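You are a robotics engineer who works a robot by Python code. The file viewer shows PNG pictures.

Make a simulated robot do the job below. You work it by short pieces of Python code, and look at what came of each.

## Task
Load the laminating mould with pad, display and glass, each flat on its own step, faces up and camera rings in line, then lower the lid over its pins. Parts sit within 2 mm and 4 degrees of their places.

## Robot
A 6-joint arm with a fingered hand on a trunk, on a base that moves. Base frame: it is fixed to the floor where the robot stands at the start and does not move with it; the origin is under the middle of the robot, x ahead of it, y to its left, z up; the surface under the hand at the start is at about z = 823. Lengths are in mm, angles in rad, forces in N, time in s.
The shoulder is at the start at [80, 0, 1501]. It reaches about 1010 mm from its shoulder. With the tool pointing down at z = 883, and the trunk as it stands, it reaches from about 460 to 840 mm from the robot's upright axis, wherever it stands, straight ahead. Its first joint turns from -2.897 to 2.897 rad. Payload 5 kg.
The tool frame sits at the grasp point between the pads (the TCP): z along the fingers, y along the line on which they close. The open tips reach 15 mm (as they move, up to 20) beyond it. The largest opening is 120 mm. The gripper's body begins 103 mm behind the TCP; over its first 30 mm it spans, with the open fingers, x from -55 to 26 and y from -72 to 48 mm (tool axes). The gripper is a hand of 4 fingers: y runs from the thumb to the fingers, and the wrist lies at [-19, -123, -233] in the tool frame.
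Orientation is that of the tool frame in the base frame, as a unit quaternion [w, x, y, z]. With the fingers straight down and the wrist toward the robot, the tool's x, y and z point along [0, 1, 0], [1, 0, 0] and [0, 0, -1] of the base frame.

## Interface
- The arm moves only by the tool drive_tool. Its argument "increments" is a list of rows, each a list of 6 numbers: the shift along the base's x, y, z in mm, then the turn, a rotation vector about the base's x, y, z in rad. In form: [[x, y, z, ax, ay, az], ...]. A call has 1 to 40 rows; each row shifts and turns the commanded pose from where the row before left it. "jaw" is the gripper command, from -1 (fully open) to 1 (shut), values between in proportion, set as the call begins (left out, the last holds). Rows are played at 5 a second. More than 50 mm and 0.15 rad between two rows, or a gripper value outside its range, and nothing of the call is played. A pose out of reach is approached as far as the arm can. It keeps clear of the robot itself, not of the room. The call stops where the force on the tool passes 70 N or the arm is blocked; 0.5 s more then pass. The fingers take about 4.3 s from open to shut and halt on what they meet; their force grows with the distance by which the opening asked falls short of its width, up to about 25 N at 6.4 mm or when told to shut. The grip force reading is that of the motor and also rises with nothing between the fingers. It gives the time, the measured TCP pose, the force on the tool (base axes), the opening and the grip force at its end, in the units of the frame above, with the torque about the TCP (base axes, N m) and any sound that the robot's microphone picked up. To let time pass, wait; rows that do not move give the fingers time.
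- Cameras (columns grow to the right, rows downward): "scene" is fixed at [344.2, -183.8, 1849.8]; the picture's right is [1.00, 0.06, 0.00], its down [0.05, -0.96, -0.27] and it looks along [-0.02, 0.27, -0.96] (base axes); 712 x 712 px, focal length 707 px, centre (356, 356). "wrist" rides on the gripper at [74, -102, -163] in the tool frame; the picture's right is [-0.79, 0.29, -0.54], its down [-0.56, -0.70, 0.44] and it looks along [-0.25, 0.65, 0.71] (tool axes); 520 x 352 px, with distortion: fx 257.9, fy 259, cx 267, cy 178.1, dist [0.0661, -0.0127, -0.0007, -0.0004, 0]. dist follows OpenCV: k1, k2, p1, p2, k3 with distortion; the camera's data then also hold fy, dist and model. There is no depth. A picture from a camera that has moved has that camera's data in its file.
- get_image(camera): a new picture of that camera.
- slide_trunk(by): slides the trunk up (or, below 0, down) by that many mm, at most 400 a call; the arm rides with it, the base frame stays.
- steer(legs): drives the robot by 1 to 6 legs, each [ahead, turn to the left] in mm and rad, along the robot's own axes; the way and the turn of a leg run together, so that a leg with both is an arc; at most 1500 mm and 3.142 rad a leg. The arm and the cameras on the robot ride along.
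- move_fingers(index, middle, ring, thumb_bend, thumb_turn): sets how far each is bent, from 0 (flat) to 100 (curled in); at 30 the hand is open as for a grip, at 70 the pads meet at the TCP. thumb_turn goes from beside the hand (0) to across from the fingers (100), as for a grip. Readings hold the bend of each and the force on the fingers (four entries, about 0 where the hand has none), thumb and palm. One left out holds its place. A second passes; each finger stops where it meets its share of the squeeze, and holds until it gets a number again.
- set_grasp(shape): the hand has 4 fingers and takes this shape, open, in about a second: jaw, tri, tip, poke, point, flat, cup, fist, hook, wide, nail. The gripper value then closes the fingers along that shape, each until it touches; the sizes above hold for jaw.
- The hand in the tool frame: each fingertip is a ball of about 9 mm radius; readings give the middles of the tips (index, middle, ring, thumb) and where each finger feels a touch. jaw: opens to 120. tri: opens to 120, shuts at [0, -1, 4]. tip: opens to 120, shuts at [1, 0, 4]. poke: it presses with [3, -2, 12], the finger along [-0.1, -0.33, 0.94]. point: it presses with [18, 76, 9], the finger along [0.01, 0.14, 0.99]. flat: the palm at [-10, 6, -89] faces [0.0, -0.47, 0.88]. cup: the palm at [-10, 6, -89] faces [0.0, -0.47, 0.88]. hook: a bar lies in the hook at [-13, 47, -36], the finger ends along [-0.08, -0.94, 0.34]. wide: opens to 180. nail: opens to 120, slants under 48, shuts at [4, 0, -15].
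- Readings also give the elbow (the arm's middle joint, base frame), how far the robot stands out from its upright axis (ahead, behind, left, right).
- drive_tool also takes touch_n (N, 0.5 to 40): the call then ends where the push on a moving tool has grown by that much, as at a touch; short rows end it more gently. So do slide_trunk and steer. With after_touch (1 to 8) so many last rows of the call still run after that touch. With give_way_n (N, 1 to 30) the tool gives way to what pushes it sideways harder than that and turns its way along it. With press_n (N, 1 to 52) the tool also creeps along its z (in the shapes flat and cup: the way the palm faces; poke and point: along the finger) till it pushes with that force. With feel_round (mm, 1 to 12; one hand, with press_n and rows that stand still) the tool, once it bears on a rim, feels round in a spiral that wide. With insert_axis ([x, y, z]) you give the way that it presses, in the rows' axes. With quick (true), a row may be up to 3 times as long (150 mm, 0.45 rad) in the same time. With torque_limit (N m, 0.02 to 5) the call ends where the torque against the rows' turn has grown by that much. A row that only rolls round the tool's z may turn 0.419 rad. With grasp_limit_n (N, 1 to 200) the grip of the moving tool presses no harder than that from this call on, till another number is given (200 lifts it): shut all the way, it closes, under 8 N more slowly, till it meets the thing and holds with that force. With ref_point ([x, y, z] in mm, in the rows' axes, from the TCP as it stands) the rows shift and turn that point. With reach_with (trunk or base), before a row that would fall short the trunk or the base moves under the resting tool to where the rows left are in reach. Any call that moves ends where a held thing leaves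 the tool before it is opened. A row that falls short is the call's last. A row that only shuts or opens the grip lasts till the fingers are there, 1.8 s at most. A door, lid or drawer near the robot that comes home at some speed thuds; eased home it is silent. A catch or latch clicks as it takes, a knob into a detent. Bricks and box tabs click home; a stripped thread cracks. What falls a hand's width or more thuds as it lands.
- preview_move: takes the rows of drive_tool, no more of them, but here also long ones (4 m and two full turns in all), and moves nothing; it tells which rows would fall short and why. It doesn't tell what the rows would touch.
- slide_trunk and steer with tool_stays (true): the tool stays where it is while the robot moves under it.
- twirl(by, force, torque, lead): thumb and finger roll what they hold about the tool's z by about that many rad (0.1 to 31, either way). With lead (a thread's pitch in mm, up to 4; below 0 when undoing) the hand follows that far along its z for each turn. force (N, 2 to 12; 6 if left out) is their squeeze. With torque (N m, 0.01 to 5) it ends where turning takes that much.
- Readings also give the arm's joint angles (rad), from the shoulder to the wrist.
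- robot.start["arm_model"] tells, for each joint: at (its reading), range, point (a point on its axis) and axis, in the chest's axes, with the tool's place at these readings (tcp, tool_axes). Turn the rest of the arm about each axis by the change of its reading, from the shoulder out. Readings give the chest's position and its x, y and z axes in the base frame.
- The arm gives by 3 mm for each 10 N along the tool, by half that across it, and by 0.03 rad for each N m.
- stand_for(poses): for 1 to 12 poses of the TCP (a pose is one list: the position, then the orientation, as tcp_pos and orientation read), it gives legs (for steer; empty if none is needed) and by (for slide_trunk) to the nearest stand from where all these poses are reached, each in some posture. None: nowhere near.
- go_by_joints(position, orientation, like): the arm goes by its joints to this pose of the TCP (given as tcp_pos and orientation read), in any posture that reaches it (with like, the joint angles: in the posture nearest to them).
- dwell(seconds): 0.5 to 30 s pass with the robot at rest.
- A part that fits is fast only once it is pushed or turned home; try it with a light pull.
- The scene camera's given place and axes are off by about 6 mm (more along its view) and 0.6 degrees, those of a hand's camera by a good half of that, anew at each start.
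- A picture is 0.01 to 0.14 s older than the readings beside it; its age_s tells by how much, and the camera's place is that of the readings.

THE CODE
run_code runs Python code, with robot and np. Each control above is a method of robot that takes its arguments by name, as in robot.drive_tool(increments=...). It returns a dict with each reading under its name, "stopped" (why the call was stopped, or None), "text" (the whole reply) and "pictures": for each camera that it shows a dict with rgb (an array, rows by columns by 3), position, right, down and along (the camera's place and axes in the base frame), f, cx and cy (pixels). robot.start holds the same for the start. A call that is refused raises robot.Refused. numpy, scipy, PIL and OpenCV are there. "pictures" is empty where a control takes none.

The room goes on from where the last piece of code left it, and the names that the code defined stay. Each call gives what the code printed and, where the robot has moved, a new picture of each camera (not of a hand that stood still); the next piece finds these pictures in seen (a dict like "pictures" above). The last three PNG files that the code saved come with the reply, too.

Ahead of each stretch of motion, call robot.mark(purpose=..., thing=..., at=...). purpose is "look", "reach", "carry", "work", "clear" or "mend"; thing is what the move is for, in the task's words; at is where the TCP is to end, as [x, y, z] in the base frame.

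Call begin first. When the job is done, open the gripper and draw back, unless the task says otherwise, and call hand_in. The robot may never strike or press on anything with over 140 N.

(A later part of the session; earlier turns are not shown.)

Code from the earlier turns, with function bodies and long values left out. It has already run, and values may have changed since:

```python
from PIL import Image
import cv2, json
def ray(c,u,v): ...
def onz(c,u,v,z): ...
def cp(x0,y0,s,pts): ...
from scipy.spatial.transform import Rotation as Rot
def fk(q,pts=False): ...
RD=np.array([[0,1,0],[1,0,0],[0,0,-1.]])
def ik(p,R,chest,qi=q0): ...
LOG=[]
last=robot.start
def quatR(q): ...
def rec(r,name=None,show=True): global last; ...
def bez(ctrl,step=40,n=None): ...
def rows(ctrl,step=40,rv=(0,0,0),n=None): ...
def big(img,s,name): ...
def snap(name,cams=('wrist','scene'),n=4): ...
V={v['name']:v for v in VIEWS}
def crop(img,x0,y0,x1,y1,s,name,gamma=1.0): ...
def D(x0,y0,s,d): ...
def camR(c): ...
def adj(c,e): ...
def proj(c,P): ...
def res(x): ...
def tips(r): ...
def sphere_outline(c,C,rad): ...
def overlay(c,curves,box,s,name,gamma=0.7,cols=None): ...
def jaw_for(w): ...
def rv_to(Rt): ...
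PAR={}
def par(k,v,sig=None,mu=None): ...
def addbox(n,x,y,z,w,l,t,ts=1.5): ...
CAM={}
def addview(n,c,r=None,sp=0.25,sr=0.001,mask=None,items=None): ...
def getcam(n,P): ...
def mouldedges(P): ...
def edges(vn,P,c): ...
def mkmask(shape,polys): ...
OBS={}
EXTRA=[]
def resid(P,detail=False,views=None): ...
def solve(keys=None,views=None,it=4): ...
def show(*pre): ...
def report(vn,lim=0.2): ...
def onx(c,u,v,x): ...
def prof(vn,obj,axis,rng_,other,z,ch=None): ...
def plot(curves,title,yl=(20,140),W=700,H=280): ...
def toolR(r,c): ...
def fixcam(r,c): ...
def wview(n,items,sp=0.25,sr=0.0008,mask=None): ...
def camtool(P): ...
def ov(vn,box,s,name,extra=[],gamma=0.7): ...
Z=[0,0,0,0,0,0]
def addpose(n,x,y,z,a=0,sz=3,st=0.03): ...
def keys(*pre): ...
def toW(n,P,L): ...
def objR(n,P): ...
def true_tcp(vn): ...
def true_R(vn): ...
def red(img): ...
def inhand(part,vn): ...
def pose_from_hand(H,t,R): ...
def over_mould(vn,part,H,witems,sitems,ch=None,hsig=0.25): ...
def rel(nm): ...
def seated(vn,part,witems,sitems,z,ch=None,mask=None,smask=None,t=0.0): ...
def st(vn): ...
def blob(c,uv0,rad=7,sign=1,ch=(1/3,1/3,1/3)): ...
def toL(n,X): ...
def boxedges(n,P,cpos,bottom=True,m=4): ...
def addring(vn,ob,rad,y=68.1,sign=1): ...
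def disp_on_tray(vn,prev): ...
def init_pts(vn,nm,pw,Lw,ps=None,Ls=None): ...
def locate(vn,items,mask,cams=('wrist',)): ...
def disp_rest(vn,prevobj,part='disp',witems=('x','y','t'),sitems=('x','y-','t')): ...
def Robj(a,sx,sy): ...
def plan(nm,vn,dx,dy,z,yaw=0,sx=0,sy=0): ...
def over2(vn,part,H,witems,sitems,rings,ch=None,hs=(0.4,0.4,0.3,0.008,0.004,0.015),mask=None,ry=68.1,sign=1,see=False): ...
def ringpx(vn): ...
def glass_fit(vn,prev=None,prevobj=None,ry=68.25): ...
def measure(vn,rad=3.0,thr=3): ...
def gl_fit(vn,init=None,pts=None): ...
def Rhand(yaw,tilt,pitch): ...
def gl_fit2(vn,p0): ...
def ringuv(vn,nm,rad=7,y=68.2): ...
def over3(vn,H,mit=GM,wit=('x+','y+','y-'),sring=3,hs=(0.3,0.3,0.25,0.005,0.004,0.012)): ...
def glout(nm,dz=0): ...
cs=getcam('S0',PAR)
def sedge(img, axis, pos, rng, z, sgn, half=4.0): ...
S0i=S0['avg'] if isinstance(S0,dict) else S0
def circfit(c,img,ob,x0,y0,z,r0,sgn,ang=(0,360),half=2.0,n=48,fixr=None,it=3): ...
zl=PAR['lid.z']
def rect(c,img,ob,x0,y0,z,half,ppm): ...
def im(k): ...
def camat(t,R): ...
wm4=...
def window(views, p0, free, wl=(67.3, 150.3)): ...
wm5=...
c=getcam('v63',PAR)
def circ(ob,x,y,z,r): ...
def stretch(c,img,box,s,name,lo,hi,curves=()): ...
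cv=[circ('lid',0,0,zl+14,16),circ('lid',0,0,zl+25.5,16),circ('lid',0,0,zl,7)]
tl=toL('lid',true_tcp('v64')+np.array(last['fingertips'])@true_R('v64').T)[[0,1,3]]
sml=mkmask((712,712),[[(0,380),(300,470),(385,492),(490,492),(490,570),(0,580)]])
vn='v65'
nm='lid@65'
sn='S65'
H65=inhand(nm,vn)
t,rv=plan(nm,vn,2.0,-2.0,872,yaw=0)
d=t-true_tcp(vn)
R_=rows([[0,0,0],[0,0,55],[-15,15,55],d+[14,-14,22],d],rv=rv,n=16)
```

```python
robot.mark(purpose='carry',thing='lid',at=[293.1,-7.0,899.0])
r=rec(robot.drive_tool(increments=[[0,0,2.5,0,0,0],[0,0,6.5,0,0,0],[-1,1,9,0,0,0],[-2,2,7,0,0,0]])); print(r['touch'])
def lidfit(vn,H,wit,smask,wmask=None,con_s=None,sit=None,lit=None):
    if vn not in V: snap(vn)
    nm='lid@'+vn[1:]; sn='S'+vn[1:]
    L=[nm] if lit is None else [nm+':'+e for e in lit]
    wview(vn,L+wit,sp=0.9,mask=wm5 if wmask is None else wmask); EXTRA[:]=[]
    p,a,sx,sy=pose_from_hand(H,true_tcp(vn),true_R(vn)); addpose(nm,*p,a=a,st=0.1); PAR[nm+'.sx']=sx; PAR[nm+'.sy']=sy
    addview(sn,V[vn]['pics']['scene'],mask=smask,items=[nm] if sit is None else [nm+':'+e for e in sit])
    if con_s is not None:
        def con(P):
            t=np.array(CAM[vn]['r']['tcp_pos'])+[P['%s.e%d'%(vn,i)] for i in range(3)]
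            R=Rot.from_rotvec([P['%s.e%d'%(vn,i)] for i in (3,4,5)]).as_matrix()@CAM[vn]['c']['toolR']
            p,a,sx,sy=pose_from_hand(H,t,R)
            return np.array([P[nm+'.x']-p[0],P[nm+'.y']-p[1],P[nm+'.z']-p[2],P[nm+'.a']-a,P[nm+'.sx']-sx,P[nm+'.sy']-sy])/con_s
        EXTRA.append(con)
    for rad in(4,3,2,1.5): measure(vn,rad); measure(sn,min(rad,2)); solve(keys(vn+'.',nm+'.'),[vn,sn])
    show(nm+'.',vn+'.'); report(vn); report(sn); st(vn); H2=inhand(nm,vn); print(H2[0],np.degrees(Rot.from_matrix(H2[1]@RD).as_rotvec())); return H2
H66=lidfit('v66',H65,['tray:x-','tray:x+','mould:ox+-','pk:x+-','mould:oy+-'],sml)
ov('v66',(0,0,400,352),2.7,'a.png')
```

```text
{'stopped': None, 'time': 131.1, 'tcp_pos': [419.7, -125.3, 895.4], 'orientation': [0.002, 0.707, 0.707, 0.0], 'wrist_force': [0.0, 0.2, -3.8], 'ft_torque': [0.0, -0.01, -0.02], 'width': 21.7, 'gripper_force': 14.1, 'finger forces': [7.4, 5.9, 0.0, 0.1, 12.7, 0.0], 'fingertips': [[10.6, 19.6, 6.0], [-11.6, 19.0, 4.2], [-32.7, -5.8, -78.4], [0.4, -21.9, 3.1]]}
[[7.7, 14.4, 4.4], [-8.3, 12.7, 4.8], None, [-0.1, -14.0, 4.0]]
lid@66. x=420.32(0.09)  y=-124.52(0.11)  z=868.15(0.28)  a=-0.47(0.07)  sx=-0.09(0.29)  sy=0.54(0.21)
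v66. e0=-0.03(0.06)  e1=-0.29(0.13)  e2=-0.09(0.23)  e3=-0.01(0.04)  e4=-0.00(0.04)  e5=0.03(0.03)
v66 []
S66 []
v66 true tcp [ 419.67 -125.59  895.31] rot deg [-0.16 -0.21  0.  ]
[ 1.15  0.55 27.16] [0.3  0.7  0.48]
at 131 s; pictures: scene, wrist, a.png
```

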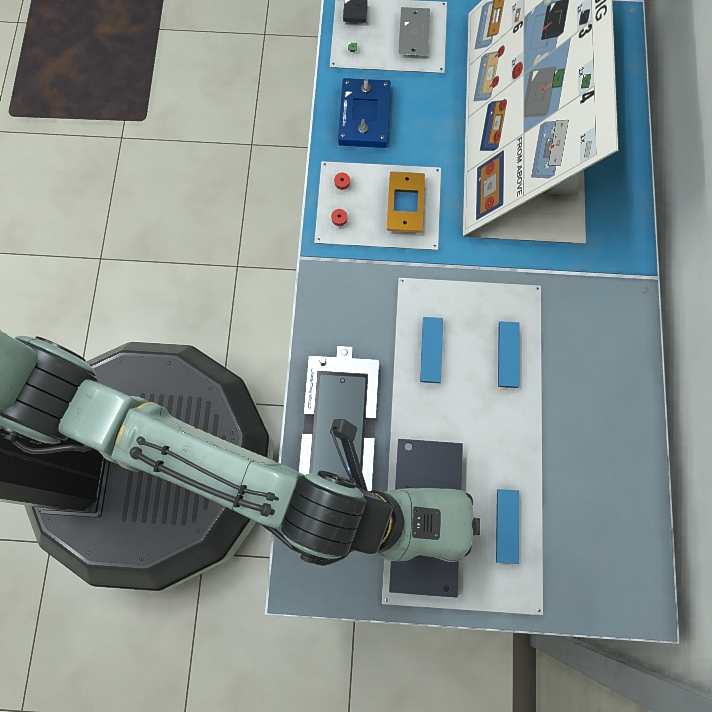

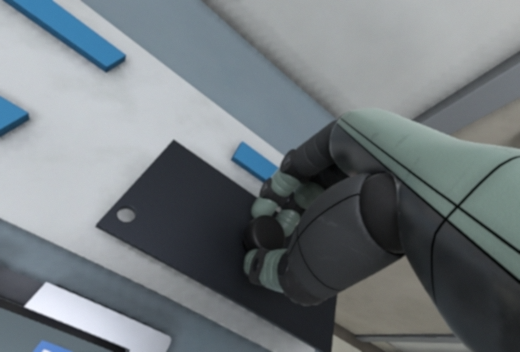

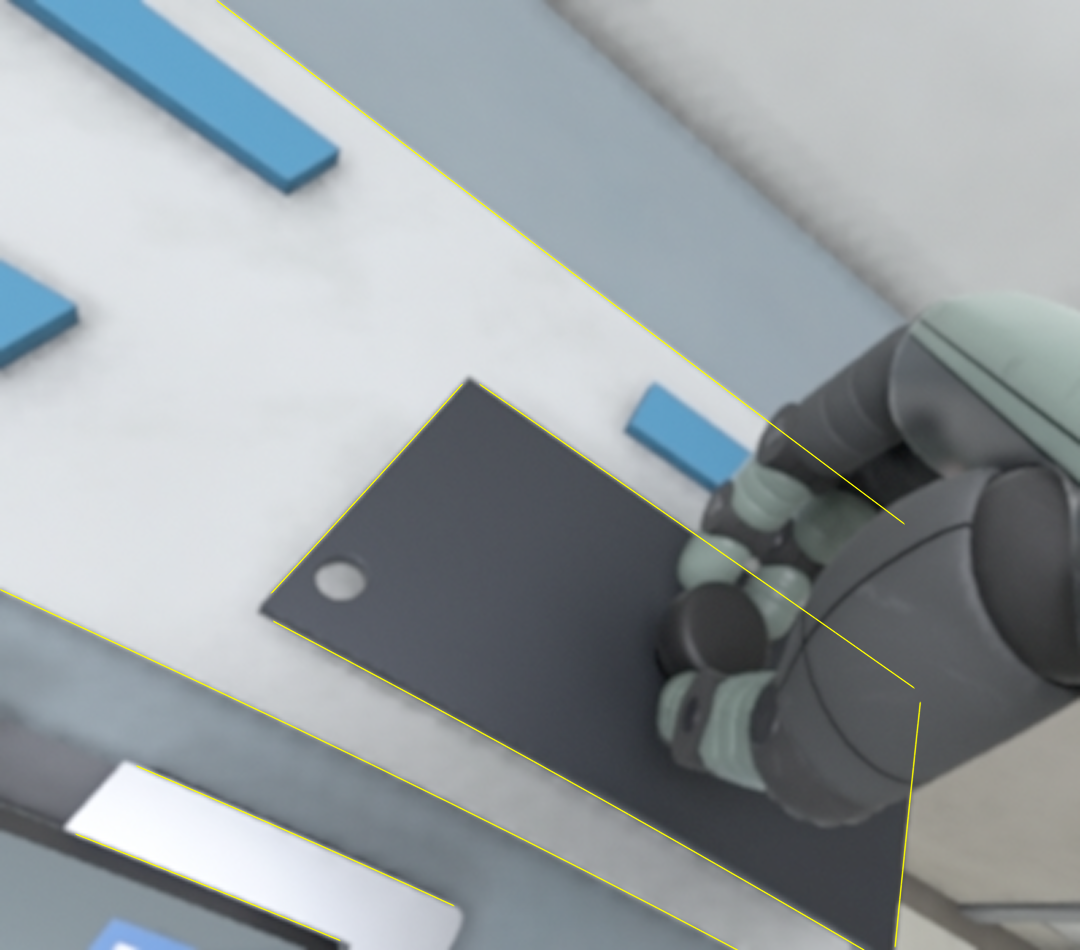

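```python
t,rv=plan('lid@66','v66',2.0,-2.0,871,yaw=0,sx=0,sy=0.1)
d=t-true_tcp('v66'); R_=rows([[0,0,0],[-15,14,24],d+[18,-18,20],d],rv=rv,n=14)
print(t,np.degrees(rv)); print((true_tcp('v66')+np.cumsum(np.array(R_)[:,:3],axis=0)).round(0).tolist())
robot.mark(purpose='carry',thing='lid',at=[float(x) for x in t])
r=rec(robot.drive_tool(increments=R_)); print(r['touch'])
snap('v67')
crop(V['v67']['pics']['wrist']['avg'],60,110,400,352,3.3,'a.png',0.6)
crop(V['v67']['pics']['scene']['avg'],280,335,400,525,5,'b.png',0.7)
```

```text
[292.71  -6.99 898.17] [-0.44 -0.08  0.53]
[[418.0, -124.0, 897.0], [414.0, -120.0, 901.0], [406.0, -113.0, 905.0], [396.0, -104.0, 909.0], [384.0, -92.0, 911.0], [370.0, -80.0, 913.0], [356.0, -67.0, 913.0], [342.0, -54.0, 913.0], [329.0, -41.0, 911.0], [317.0, -30.0, 909.0], [307.0, -20.0, 906.0], [299.0, -13.0, 903.0], [294.0, -8.0, 900.0], [293.0, -7.0, 898.0]]
{'stopped': None, 'time': 134.3, 'tcp_pos': [293.8, -6.4, 899.8], 'orientation': [0.005, 0.706, 0.709, 0.0], 'wrist_force': [-0.7, 0.6, -3.5], 'ft_torque': [0.05, -0.02, -0.03], 'width': 21.7, 'gripper_force': 13.5, 'finger forces': [7.8, 7.5, 0.0, 0.0, 12.7, 0.0], 'fingertips': [[10.6, 19.6, 6.0], [-11.5, 19.3, 5.1], [-33.1, -5.2, -77.6], [0.4, -21.9, 3.1]]}
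[[8.2, 14.7, 6.0], [-8.1, 12.3, 4.8], None, [0.4, -14.2, 4.7]]
at 134 s; pictures: scene, wrist, a.png, b.png
```

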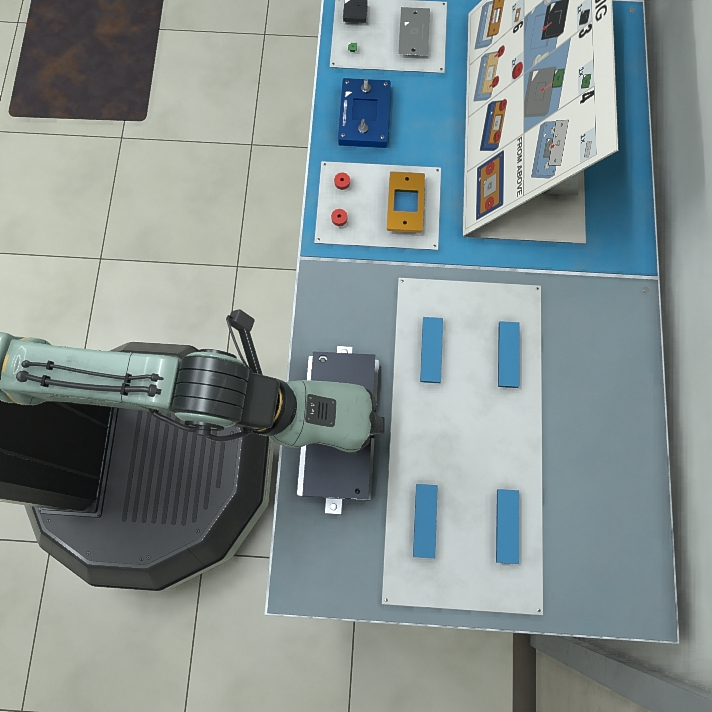

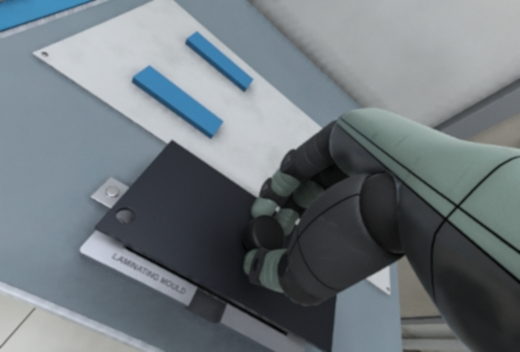

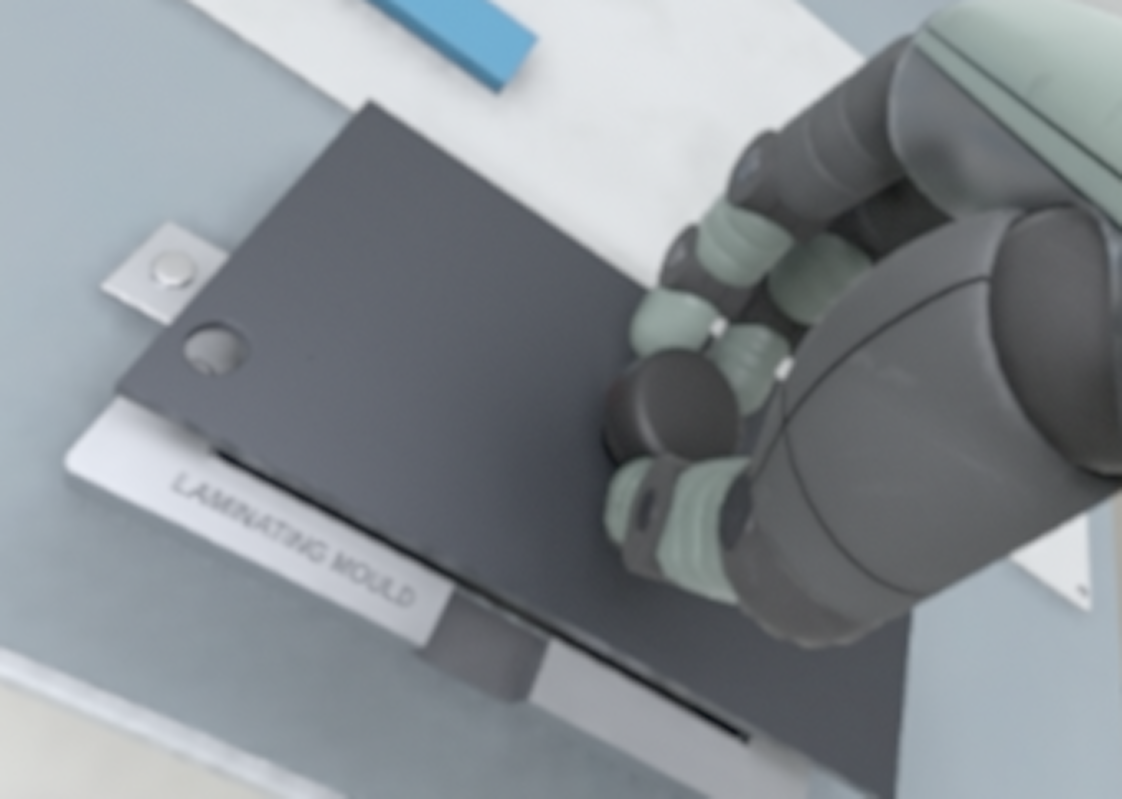

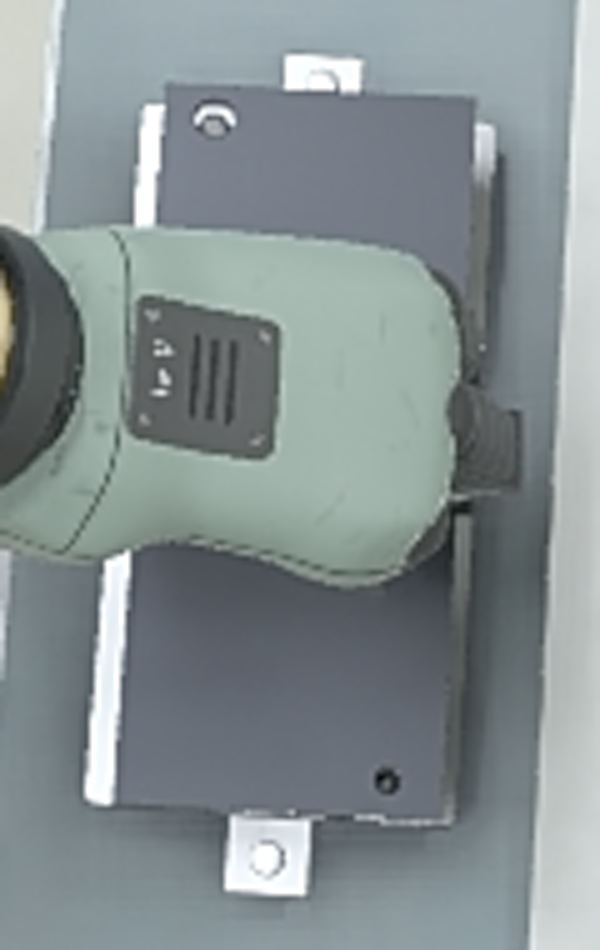

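```python
sml2=mkmask((712,712),[[(0,330),(290,376),(372,381),(390,410),(390,440),(360,456),(290,452),(0,440)]])
LW=['tray:x','tray:y+','mould:ox-','mould:n-+','tab:y+']
wm6=mkmask((352,520),[[(250,185),(275,150),(345,100),(520,140),(520,352),(352,352),(345,290),(322,311),(285,309),(240,292),(236,270),(240,255),(240,225)]])
_m0=measure
def measure(vn,rad=3.0,thr=3):
    _m0(vn,rad,thr)
    nm='lid@'+vn[1:]
    if nm+'.x' in PAR and vn.startswith('v'):
        c=getcam(vn,PAR); z=PAR[nm+'.z']; t=np.linspace(0,1,8)[:,None]
        C=np.array([[-47,-104,z-5],[47,-104,z],[47,104,z],[-47,104,z-5],[-47,-104,z-5]],float)
        poly=proj(c,toW(nm,PAR,np.concatenate([C[i]+t*(C[i+1]-C[i]) for i in range(4)]))).astype(np.float32)
        for k in list(OBS[vn]):
            if not k.startswith('lid'):
                o=OBS[vn][k]; keep=np.array([cv2.pointPolygonTest(poly,(float(p[1]),float(p[2])),True)<-1.5 for p in o])
                if keep.sum()>=3: OBS[vn][k]=o[keep]
                else: OBS[vn].pop(k)
H67=lidfit('v67',H66,LW,sml2,wm6,con_s=np.array([.4,.4,.3,.01,.008,.01]),sit=['x-','y+'],lit=['x+','y+','y-'])
rel('lid@67')
ov('v67',(0,0,400,352),2.7,'a.png',extra=[circ('lid@67',-30,92.3,PAR['lid@67.z'],5.8),circ('mould',-30,92.3,853.4,3.8)])
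stretch(cs,im('S67'),(295,342,385,510),6,'b.png',0,255,[circ('lid@67',-30,92.3,PAR['lid@67.z'],5.8),circ('mould',-30,92.3,853.4,3.8),circ('lid@67',30,-92.3,PAR['lid@67.z'],3.6),circ('mould',30,-92.3,853.4,2)])
```

```text
lid@67. x=293.76(0.14)  y=-5.71(0.12)  z=871.72(0.22)  a=0.56(0.09)  sx=-0.05(0.32)  sy=0.37(0.17)
v67. e0=-0.80(0.07)  e1=-0.69(0.09)  e2=-0.82(0.21)  e3=0.04(0.04)  e4=0.10(0.04)  e5=-0.04(0.02)
v67 [('tray:x+', 136, -0.25, 0.04)]
S67 []
v67 true tcp [293.    -7.09 898.98] rot deg [-0.38 -0.28  0.28]
[ 1.56  0.63 27.26] [ 0.34  0.76 -0.28]
lid@67 minus mould: dx 2.36 dy -1.59 dz(top) 32.33 yaw 0.51 deg
at 134 s; pictures: a.png, b.png
```

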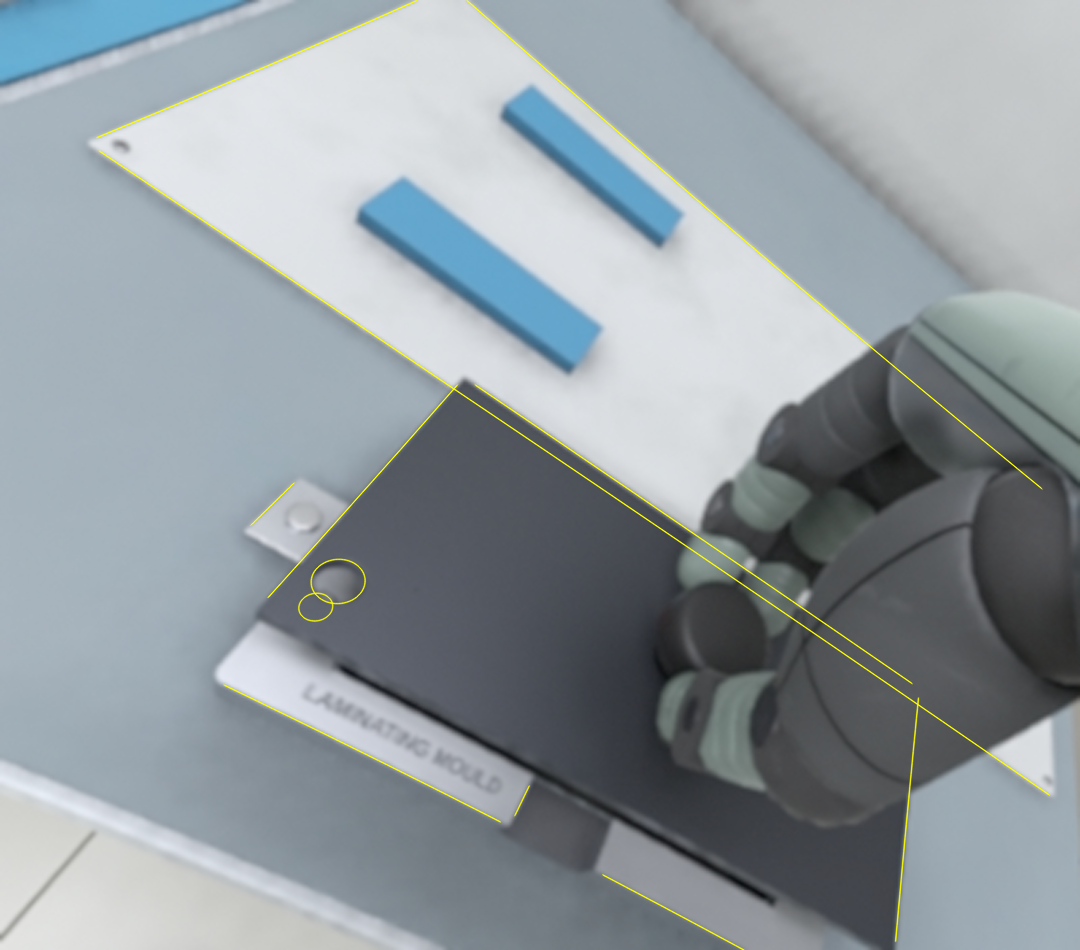

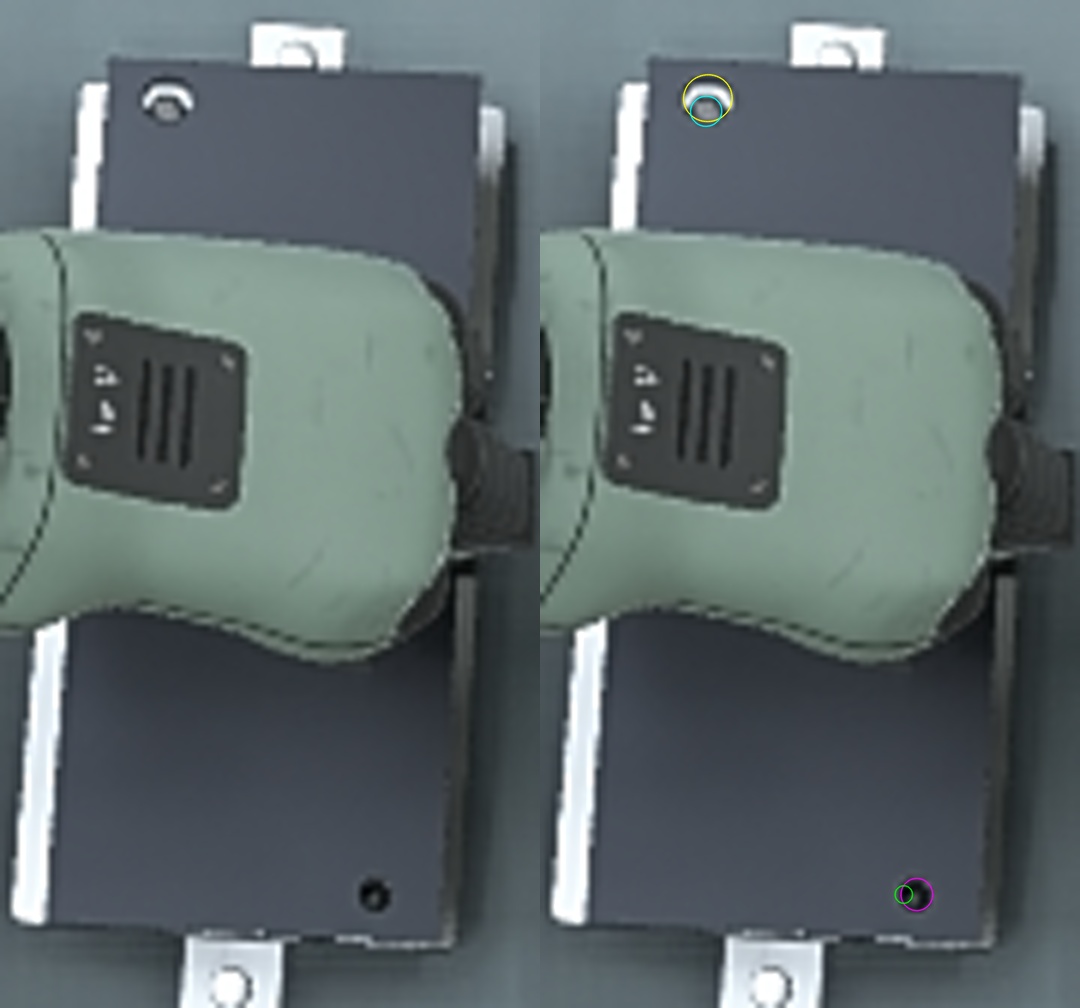

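```python
robot.mark(purpose='carry',thing='lid',at=[290.7,-5.5,873.0])
r=rec(robot.drive_tool(increments=rows([[0,0,0],[-2.1,1.45,-8.5]],rv=np.radians([-0.15,0,-0.5]),n=4))); print(r['touch'])
H68=lidfit('v68',H67,LW,sml2,wm6,con_s=np.array([.4,.4,.3,.01,.008,.01]),sit=['x-','y+'],lit=['x+','y+','y-'])
def lidshow(k):
    nm='lid@'+k; rel(nm); z=PAR[nm+'.z']
    for s in(1,-1): print('hole-pin',(toW(nm,PAR,[-30*s,92.3*s,z])-toW('mould',PAR,[-30*s,92.3*s,839.39])).round(2))
    cv=[circ(nm,-30,92.3,z,5.8),circ('mould',-30,92.3,853.4,3.8),circ(nm,30,-92.3,z,3.6),circ('mould',30,-92.3,853.4,2)]
    stretch(getcam('v'+k,PAR),im('v'+k),(70,165,170,275),6,'a.png',0,200,cv[:2])
    stretch(cs,im('S'+k),(295,342,385,510),6,'b.png',0,255,cv)
lidshow('68')
```

```text
{'stopped': None, 'time': 135.5, 'tcp_pos': [290.6, -5.0, 889.3], 'orientation': [0.007, 0.708, 0.706, -0.005], 'wrist_force': [0.1, 0.6, -4.0], 'ft_torque': [-0.04, 0.01, 0.0], 'width': 21.7, 'gripper_force': 14.3, 'finger forces': [7.8, 7.7, 0.0, 0.1, 12.7, 0.1], 'fingertips': [[10.6, 19.6, 6.0], [-11.5, 19.3, 5.1], [-33.1, -5.2, -77.6], [0.4, -21.9, 3.1]]}
[[8.0, 15.1, 4.8], [-7.3, 13.0, 4.4], None, [1.1, -14.1, 4.1]]
lid@68. x=291.03(0.14)  y=-4.65(0.12)  z=863.08(0.22)  a=-0.12(0.09)  sx=0.52(0.33)  sy=0.08(0.17)
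v68. e0=-0.62(0.07)  e1=-0.65(0.09)  e2=0.57(0.20)  e3=0.08(0.04)  e4=0.07(0.03)  e5=-0.05(0.02)
v68 [('tray:x+', 131, -0.23, 0.05)]
S68 [('lid@68:y+', 41, -0.32, 0.22)]
v68 true tcp [289.98  -5.65 889.87] rot deg [-0.87 -0.21 -0.25]
[ 1.41  0.95 26.78] [-0.31  0.95 -0.13]
lid@68 minus mould: dx -0.36 dy -0.53 dz(top) 23.69 yaw -0.17 deg
hole-pin [-0.08 -0.44 23.54]
hole-pin [-0.64 -0.62 23.84]
at 135 s; pictures: scene, wrist, a.png, b.png
```

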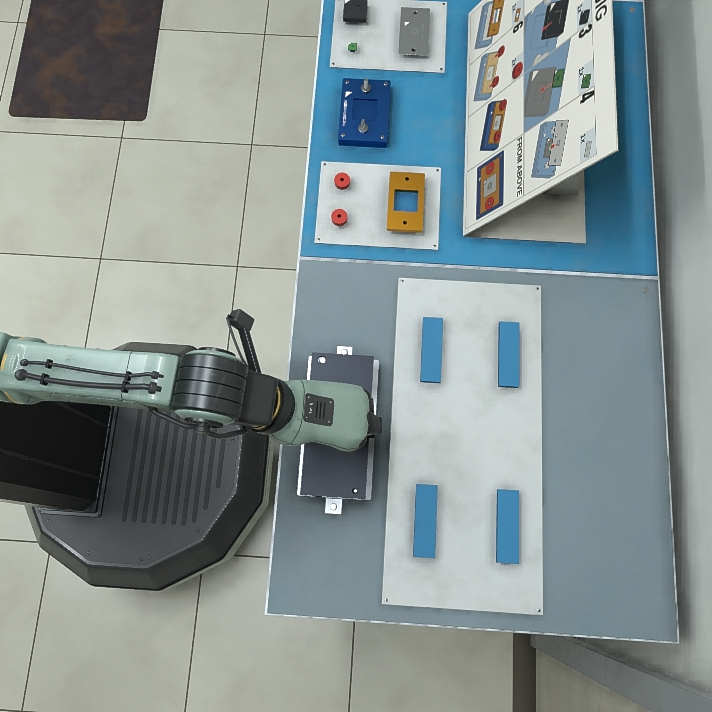

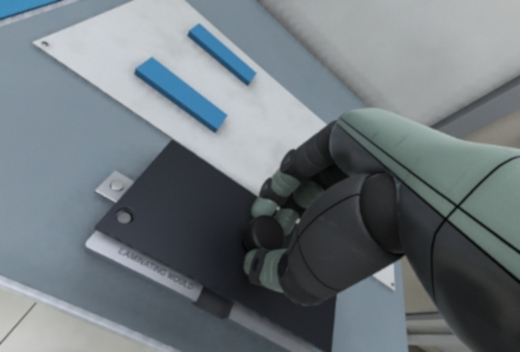

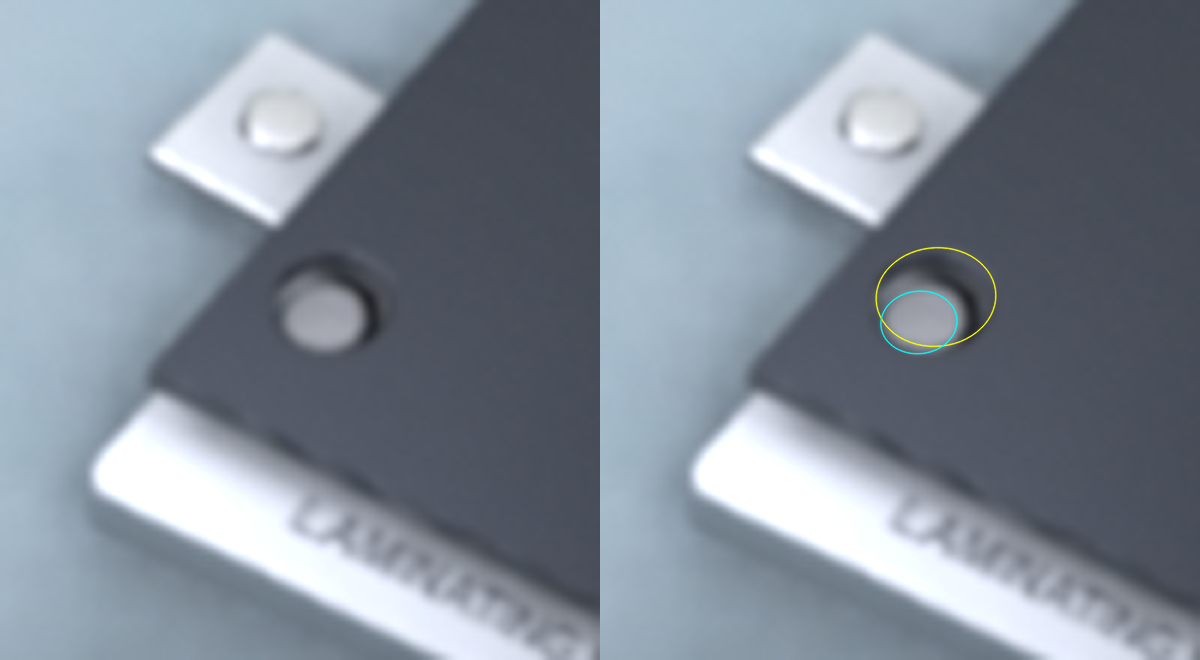

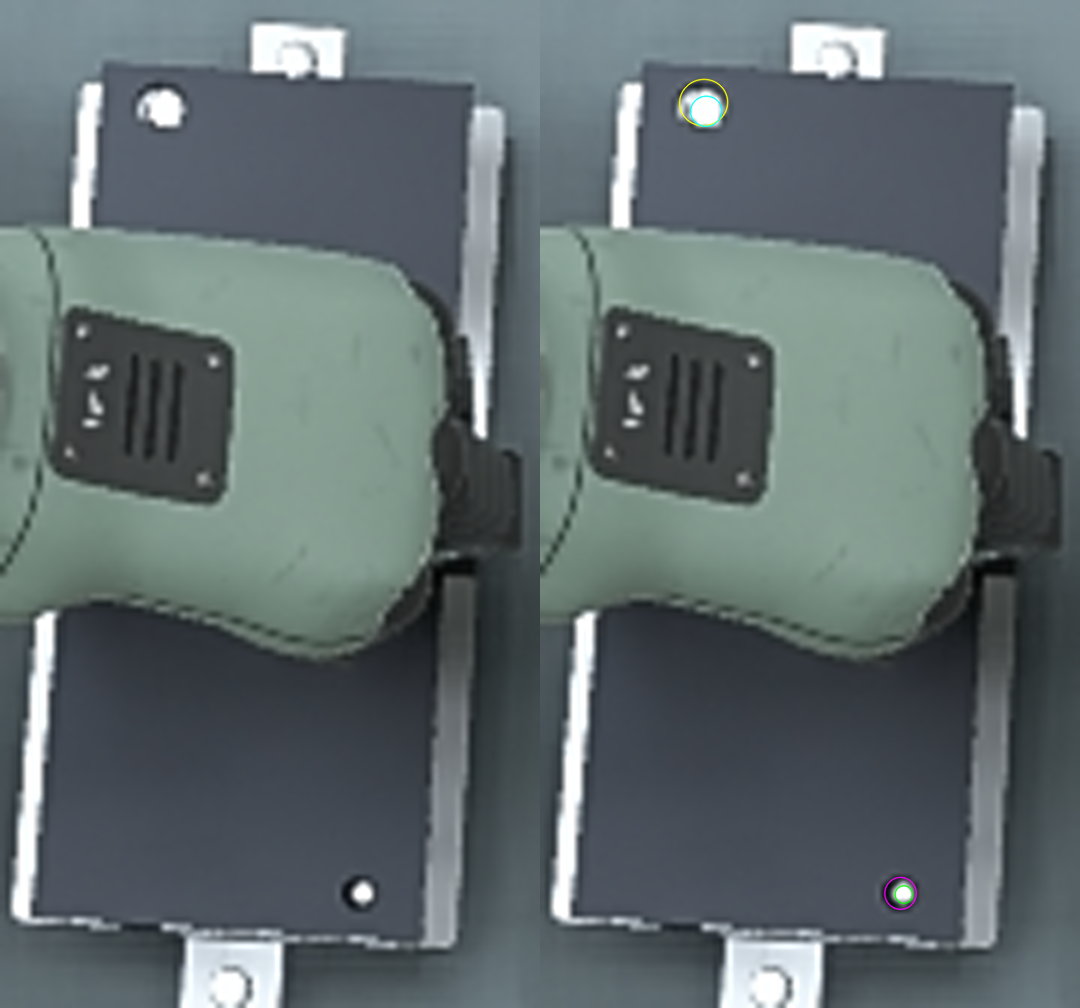

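```python
robot.mark(purpose='carry',thing='lid',at=[290.5,-5.0,872.0])
r=rec(robot.drive_tool(increments=[[0.28,0.35,-1.2,0,0,0]]*2+[[0,0,-1.0,0,0,0]]*5+[[0,0,-1.5,0,0,0]]*5+[[0,0,-0.8,0,0,0]]*5,touch_n=3.0)); print(r['touch']); print(r['text'][-300:])
H69=lidfit('v69',H68,LW,sml2,wm6,con_s=np.array([.5,.5,.4,.015,.015,.02]),sit=['x','y+'],lit=['x+','y+','y-'])
lidshow('69')
```

```text
{'stopped': "stopped in row 17: the force on the tool changed by as much as was asked; the commanded pose now lies on the row's line, as far along as the tool got", 'time': 139.7, 'tcp_pos': [291.0, -4.9, 871.9], 'orientation': [0.007, 0.708, 0.706, -0.005], 'wrist_force': [0.6, -0.2, -2.1], 'ft_torque': [0.0, -0.05, 0.02], 'width': 21.2, 'gripper_force': 14.0, 'finger forces': [7.1, 5.4, 0.1, 0.0, 12.8, 0.1], 'fingertips': [[11.9, 19.8, 4.9], [-12.1, 18.0, 4.7], [-33.1, -5.2, -77.6], [0.4, -21.9, 3.1]]}
[[9.2, 13.5, 4.1], [-7.7, 12.7, 4.8], None, [0.5, -14.4, 4.1]]
out: [549.0, 296.0, 338.0, 338.0]
chest position: [-190.8, -1.0, 1501.4]
chest axes: [[1.0, -0.0018, -0.0001], [0.0018, 1.0, 0.0], [0.0001, 0.0, 1.0]]
stopped in row 17: the force on the tool changed by as much as was asked; the commanded pose now lies on the row's line, as far along as the tool got
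lid@69. x=291.59(0.12)  y=-3.76(0.14)  z=845.17(0.25)  a=0.12(0.08)  sx=-0.25(0.40)  sy=-0.13(0.20)
v69. e0=-0.09(0.08)  e1=-0.11(0.11)  e2=0.41(0.24)  e3=0.07(0.04)  e4=0.04(0.04)  e5=-0.03(0.03)
v69 []
S69 []
v69 true tcp [290.91  -5.01 872.31] rot deg [-0.92 -0.13 -0.27]
[ 1.7   0.61 27.12] [ 0.38  0.8  -0.39]
lid@69 minus mould: dx 0.19 dy 0.36 dz(top) 5.78 yaw 0.07 deg
hole-pin [0.08 0.32 5.71]
hole-pin [0.31 0.4  5.85]
at 140 s; pictures: scene, wrist, a.png, b.png
```

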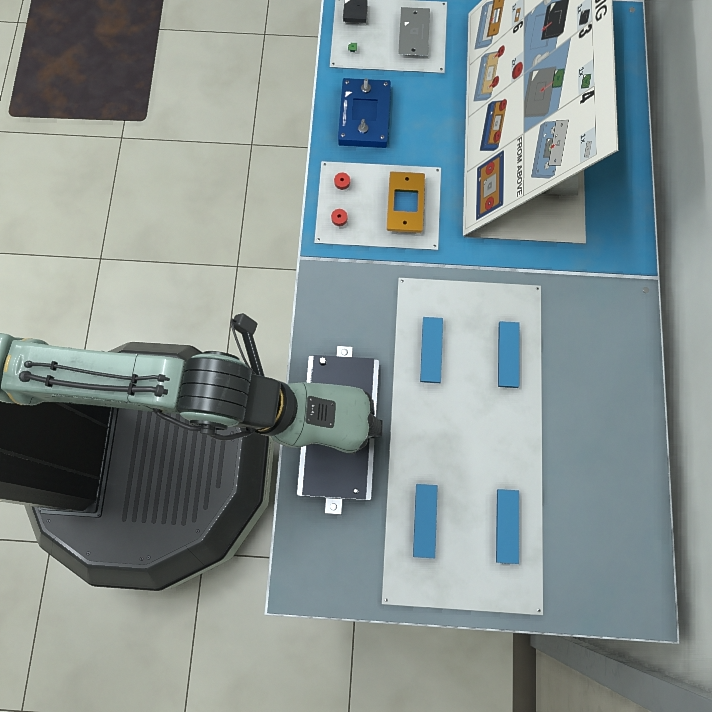

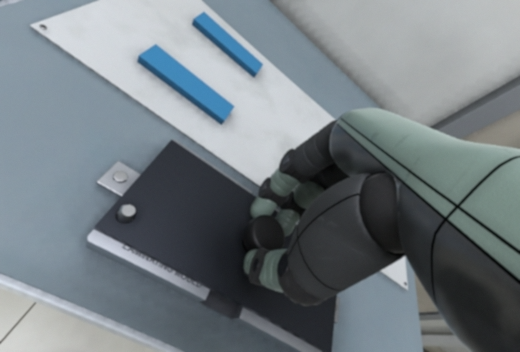

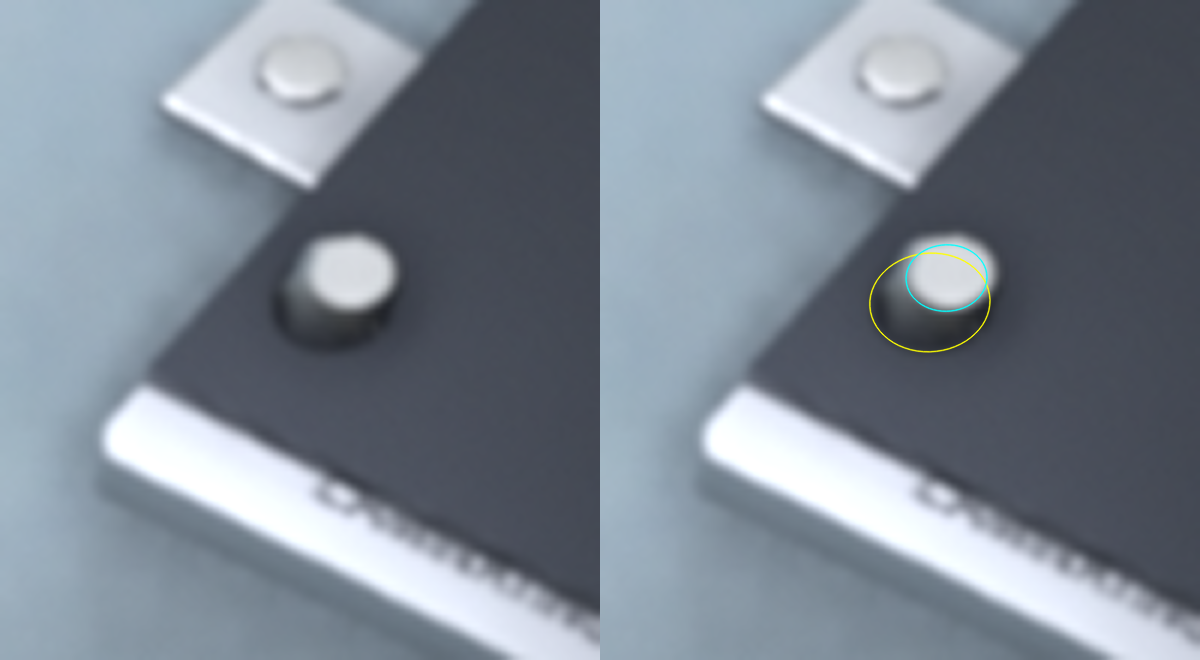

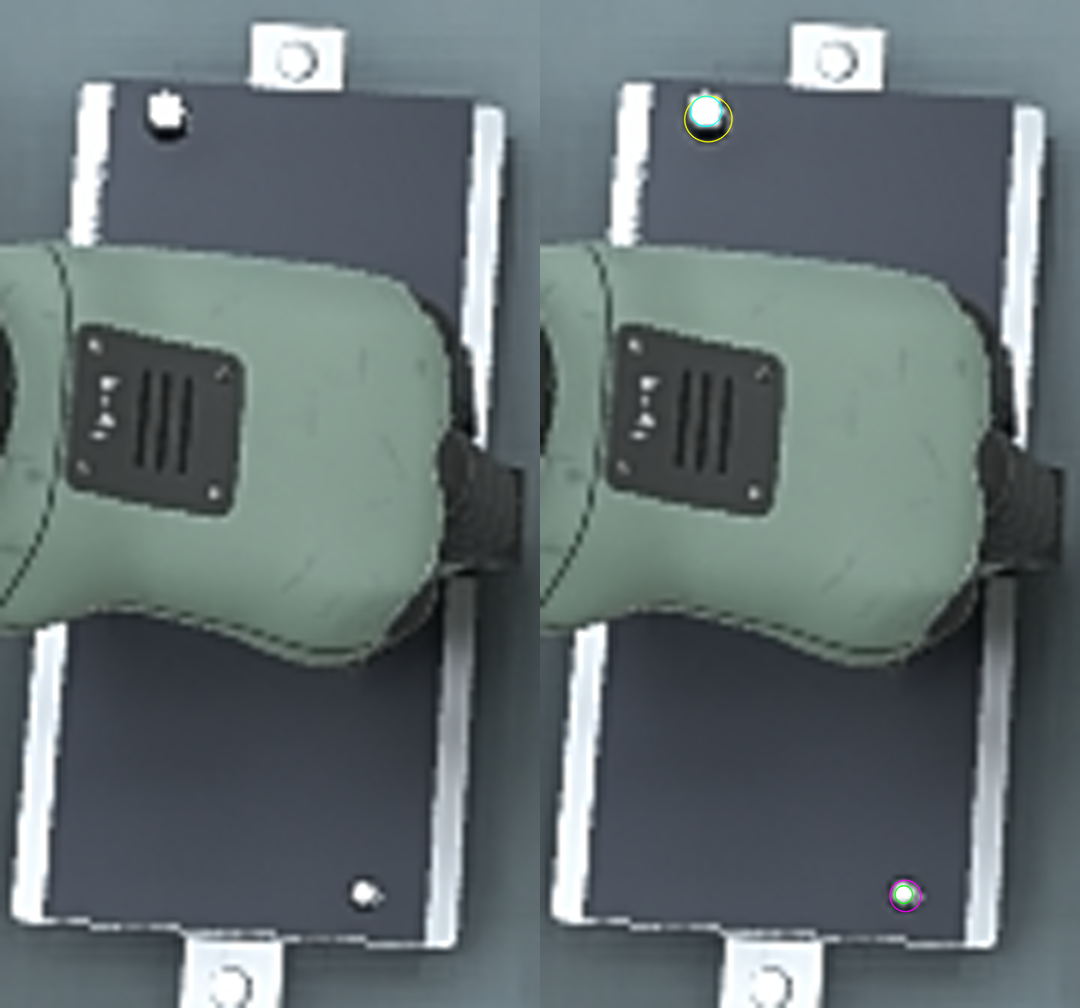

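```python
r=rec(robot.drive_tool(increments=[[0,0,-0.6,0,0,0]]*2+[Z]*3)); mf=r.get('mean force'); print(mf)
if mf[2]>-0.8:
    robot.mark(purpose='clear',thing='lid',at=[280,-55,990])
    R_=[Z]*3+rows([[0,0,0],[0,0,70],[-11,-50,118]],n=12)
    r=rec(robot.drive_tool(increments=R_,jaw=-1)); print(r['text'][-200:])
    snap('v70')
    crop(V['v70']['pics']['wrist']['avg'],0,120,300,352,3.6,'a.png',0.6)
    crop(V['v70']['pics']['scene']['avg'],270,270,560,620,3,'b.png',0.8)
```

```text
{'stopped': None, 'time': 140.8, 'tcp_pos': [290.6, -4.9, 871.8], 'orientation': [0.007, 0.708, 0.706, -0.005], 'wrist_force': [0.8, 0.3, 0.8], 'ft_torque': [0.02, -0.01, -0.02], 'width': 21.2, 'gripper_force': 14.0, 'finger forces': [7.3, 5.5, 0.1, 0.1, 13.2, 0.0], 'fingertips': [[11.9, 19.8, 4.9], [-12.1, 18.0, 4.7], [-33.1, -5.2, -77.6], [0.4, -21.9, 3.1]]}
[0.13, 0.38, -0.18]
{'stopped': None, 'time': 146.1, 'tcp_pos': [280.9, -54.2, 988.2], 'orientation': [0.008, 0.709, 0.706, -0.002], 'wrist_force': [0.0, 0.4, 1.4], 'ft_torque': [0.02, 0.05, -0.04], 'width': 119.1, 'gripper_force': 0.1, 'finger forces': [0.0, 0.1, 0.0, 0.0, 0.0, 0.0], 'fingertips': [[10.4, 66.8, 4.3], [-11.3, 69.3, 5.3], [-32.6, -8.3, -65.4], [0.1, -70.0, 2.6]]}
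 x, y, heading: [-187.9, -0.6, 0.0]
stands out: [563.0, 296.0, 338.0, 338.0]
chest position: [-190.8, -1.1, 1501.4]
chest axes: [[1.0, -0.0017, -0.0001], [0.0017, 1.0, 0.0001], [0.0001, -0.0001, 1.0]]
at 146 s; pictures: scene, wrist, a.png, b.png
```

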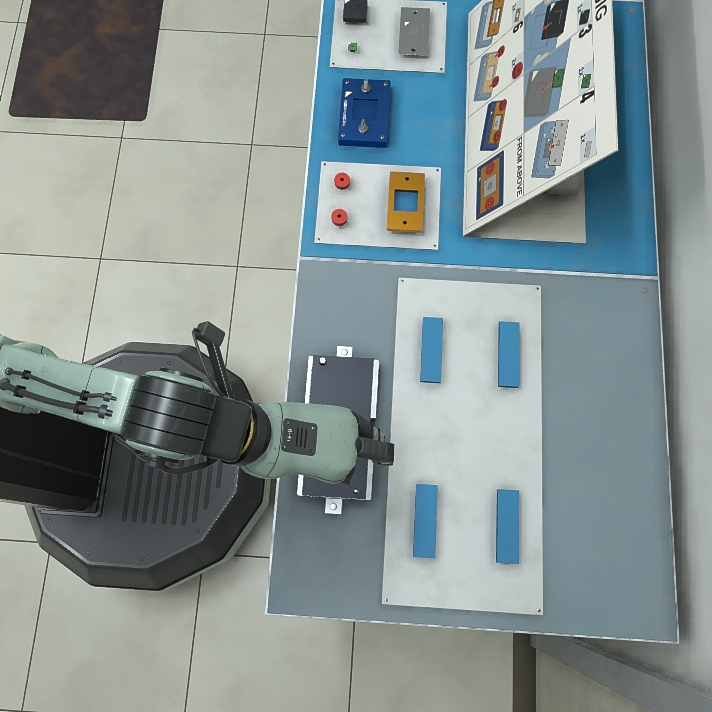

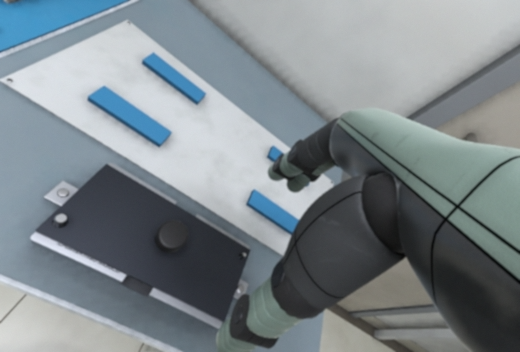

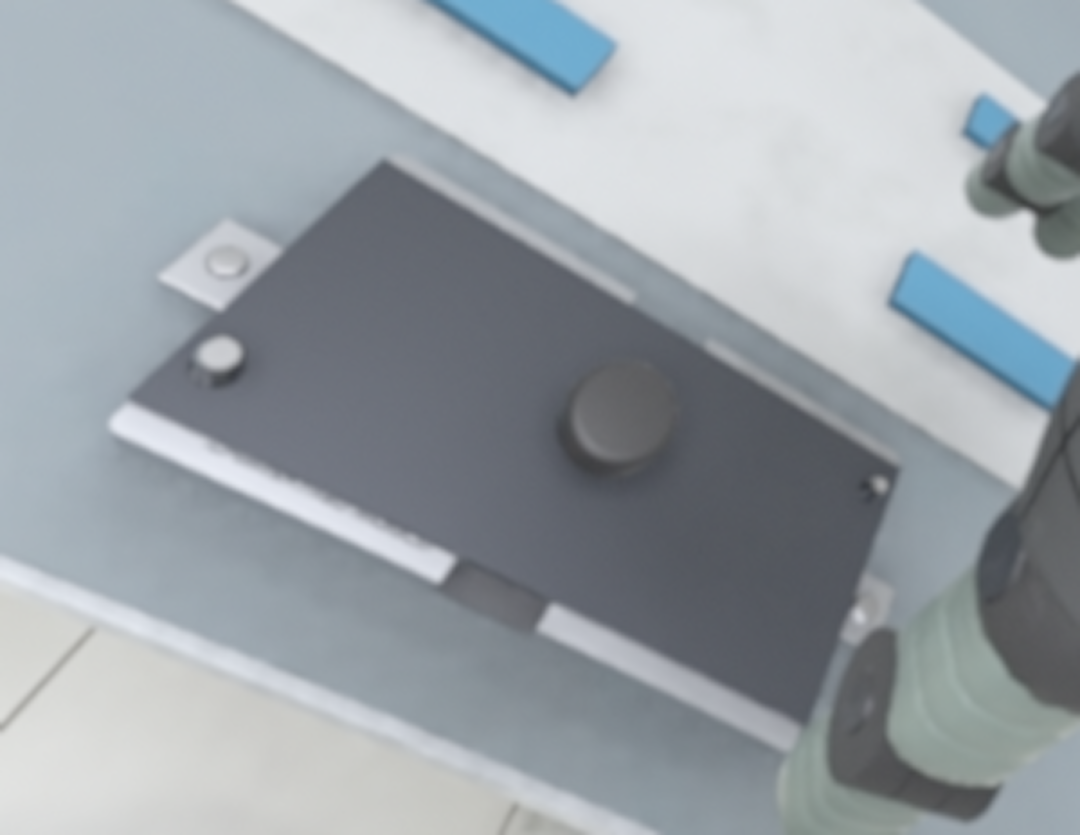

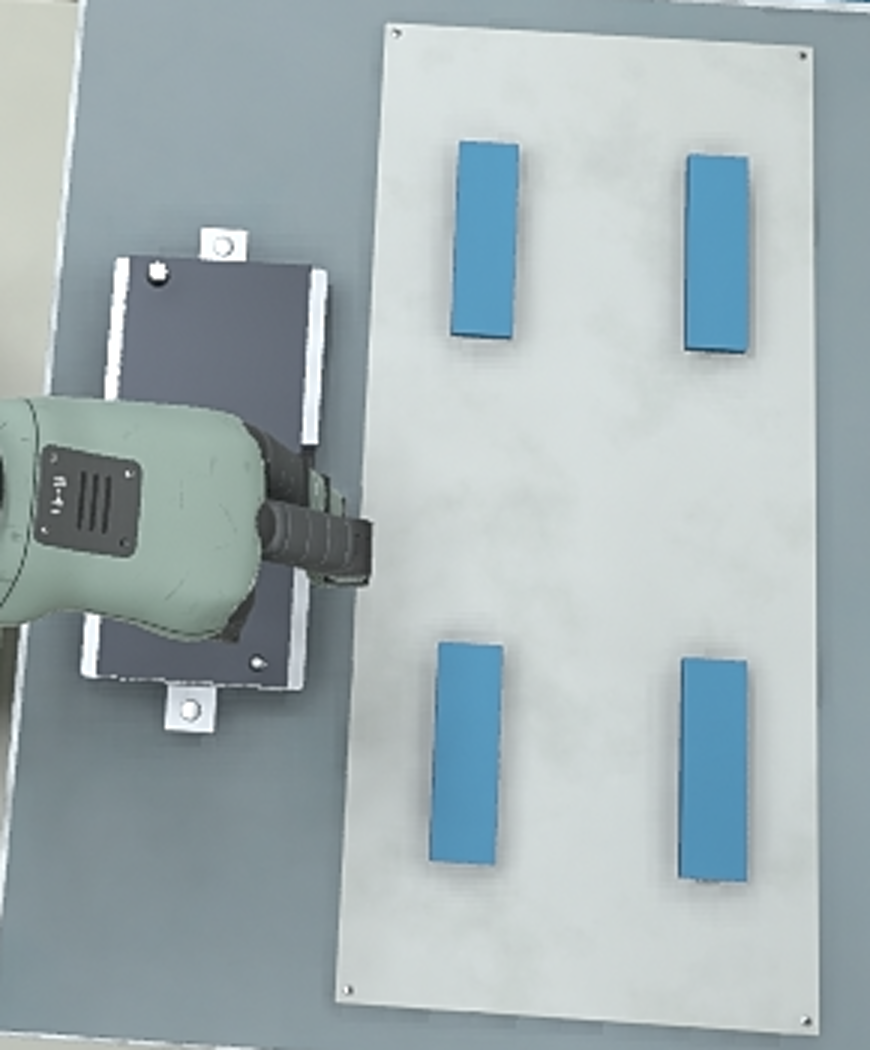

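```python
vn='v70'; nm='lid@70'; sn='S70'
sml3=mkmask((712,712),[[(0,330),(280,398),(360,402),(398,430),(398,468),(360,487),(290,484),(0,440)]])
wview(vn,[nm]+LW,sp=1.2,mask=wm4); EXTRA[:]=[]
addpose(nm,*[PAR['lid@69.'+k] for k in'xyz'],a=PAR['lid@69.a'],st=0.1)
addview(sn,V[vn]['pics']['scene'],mask=sml3,items=[nm+':x',nm+':y+'])
for rad in(4,2,1.5): measure(vn,rad); measure(sn,min(rad,2)); solve(keys(vn+'.',nm+'.'),[vn,sn])
show(nm+'.'); rel(nm); report(vn)
A=V[vn]['pics']['scene']['avg']; g=np.median(A/np.maximum(S0i,1)); D=np.abs(A/g-S0i).mean(2)
Image.fromarray(np.concatenate([S0i.clip(0,255).astype(np.uint8),np.repeat((D*4).clip(0,255).astype(np.uint8)[...,None],3,2)],1)).save('a.png')
print([ (r['time'],k,r[k]) for r in LOG for k in r if 'sound' in k.lower() or 'hear' in k.lower()])
print(max(np.linalg.norm(r['wrist_force']) for r in LOG))
```

```text
lid@70. x=291.28(0.10)  y=-3.71(0.19)  z=844.44(0.33)  a=0.30(0.08)  sx=-0.88(0.34)  sy=0.21(0.28)
lid@70 minus mould: dx -0.11 dy 0.41 dz(top) 5.05 yaw 0.24 deg
v70 [('lid@70:x-', 88, -0.11, 0.65)]
[]
4.045985664828782
at 146 s; pictures: a.png
```

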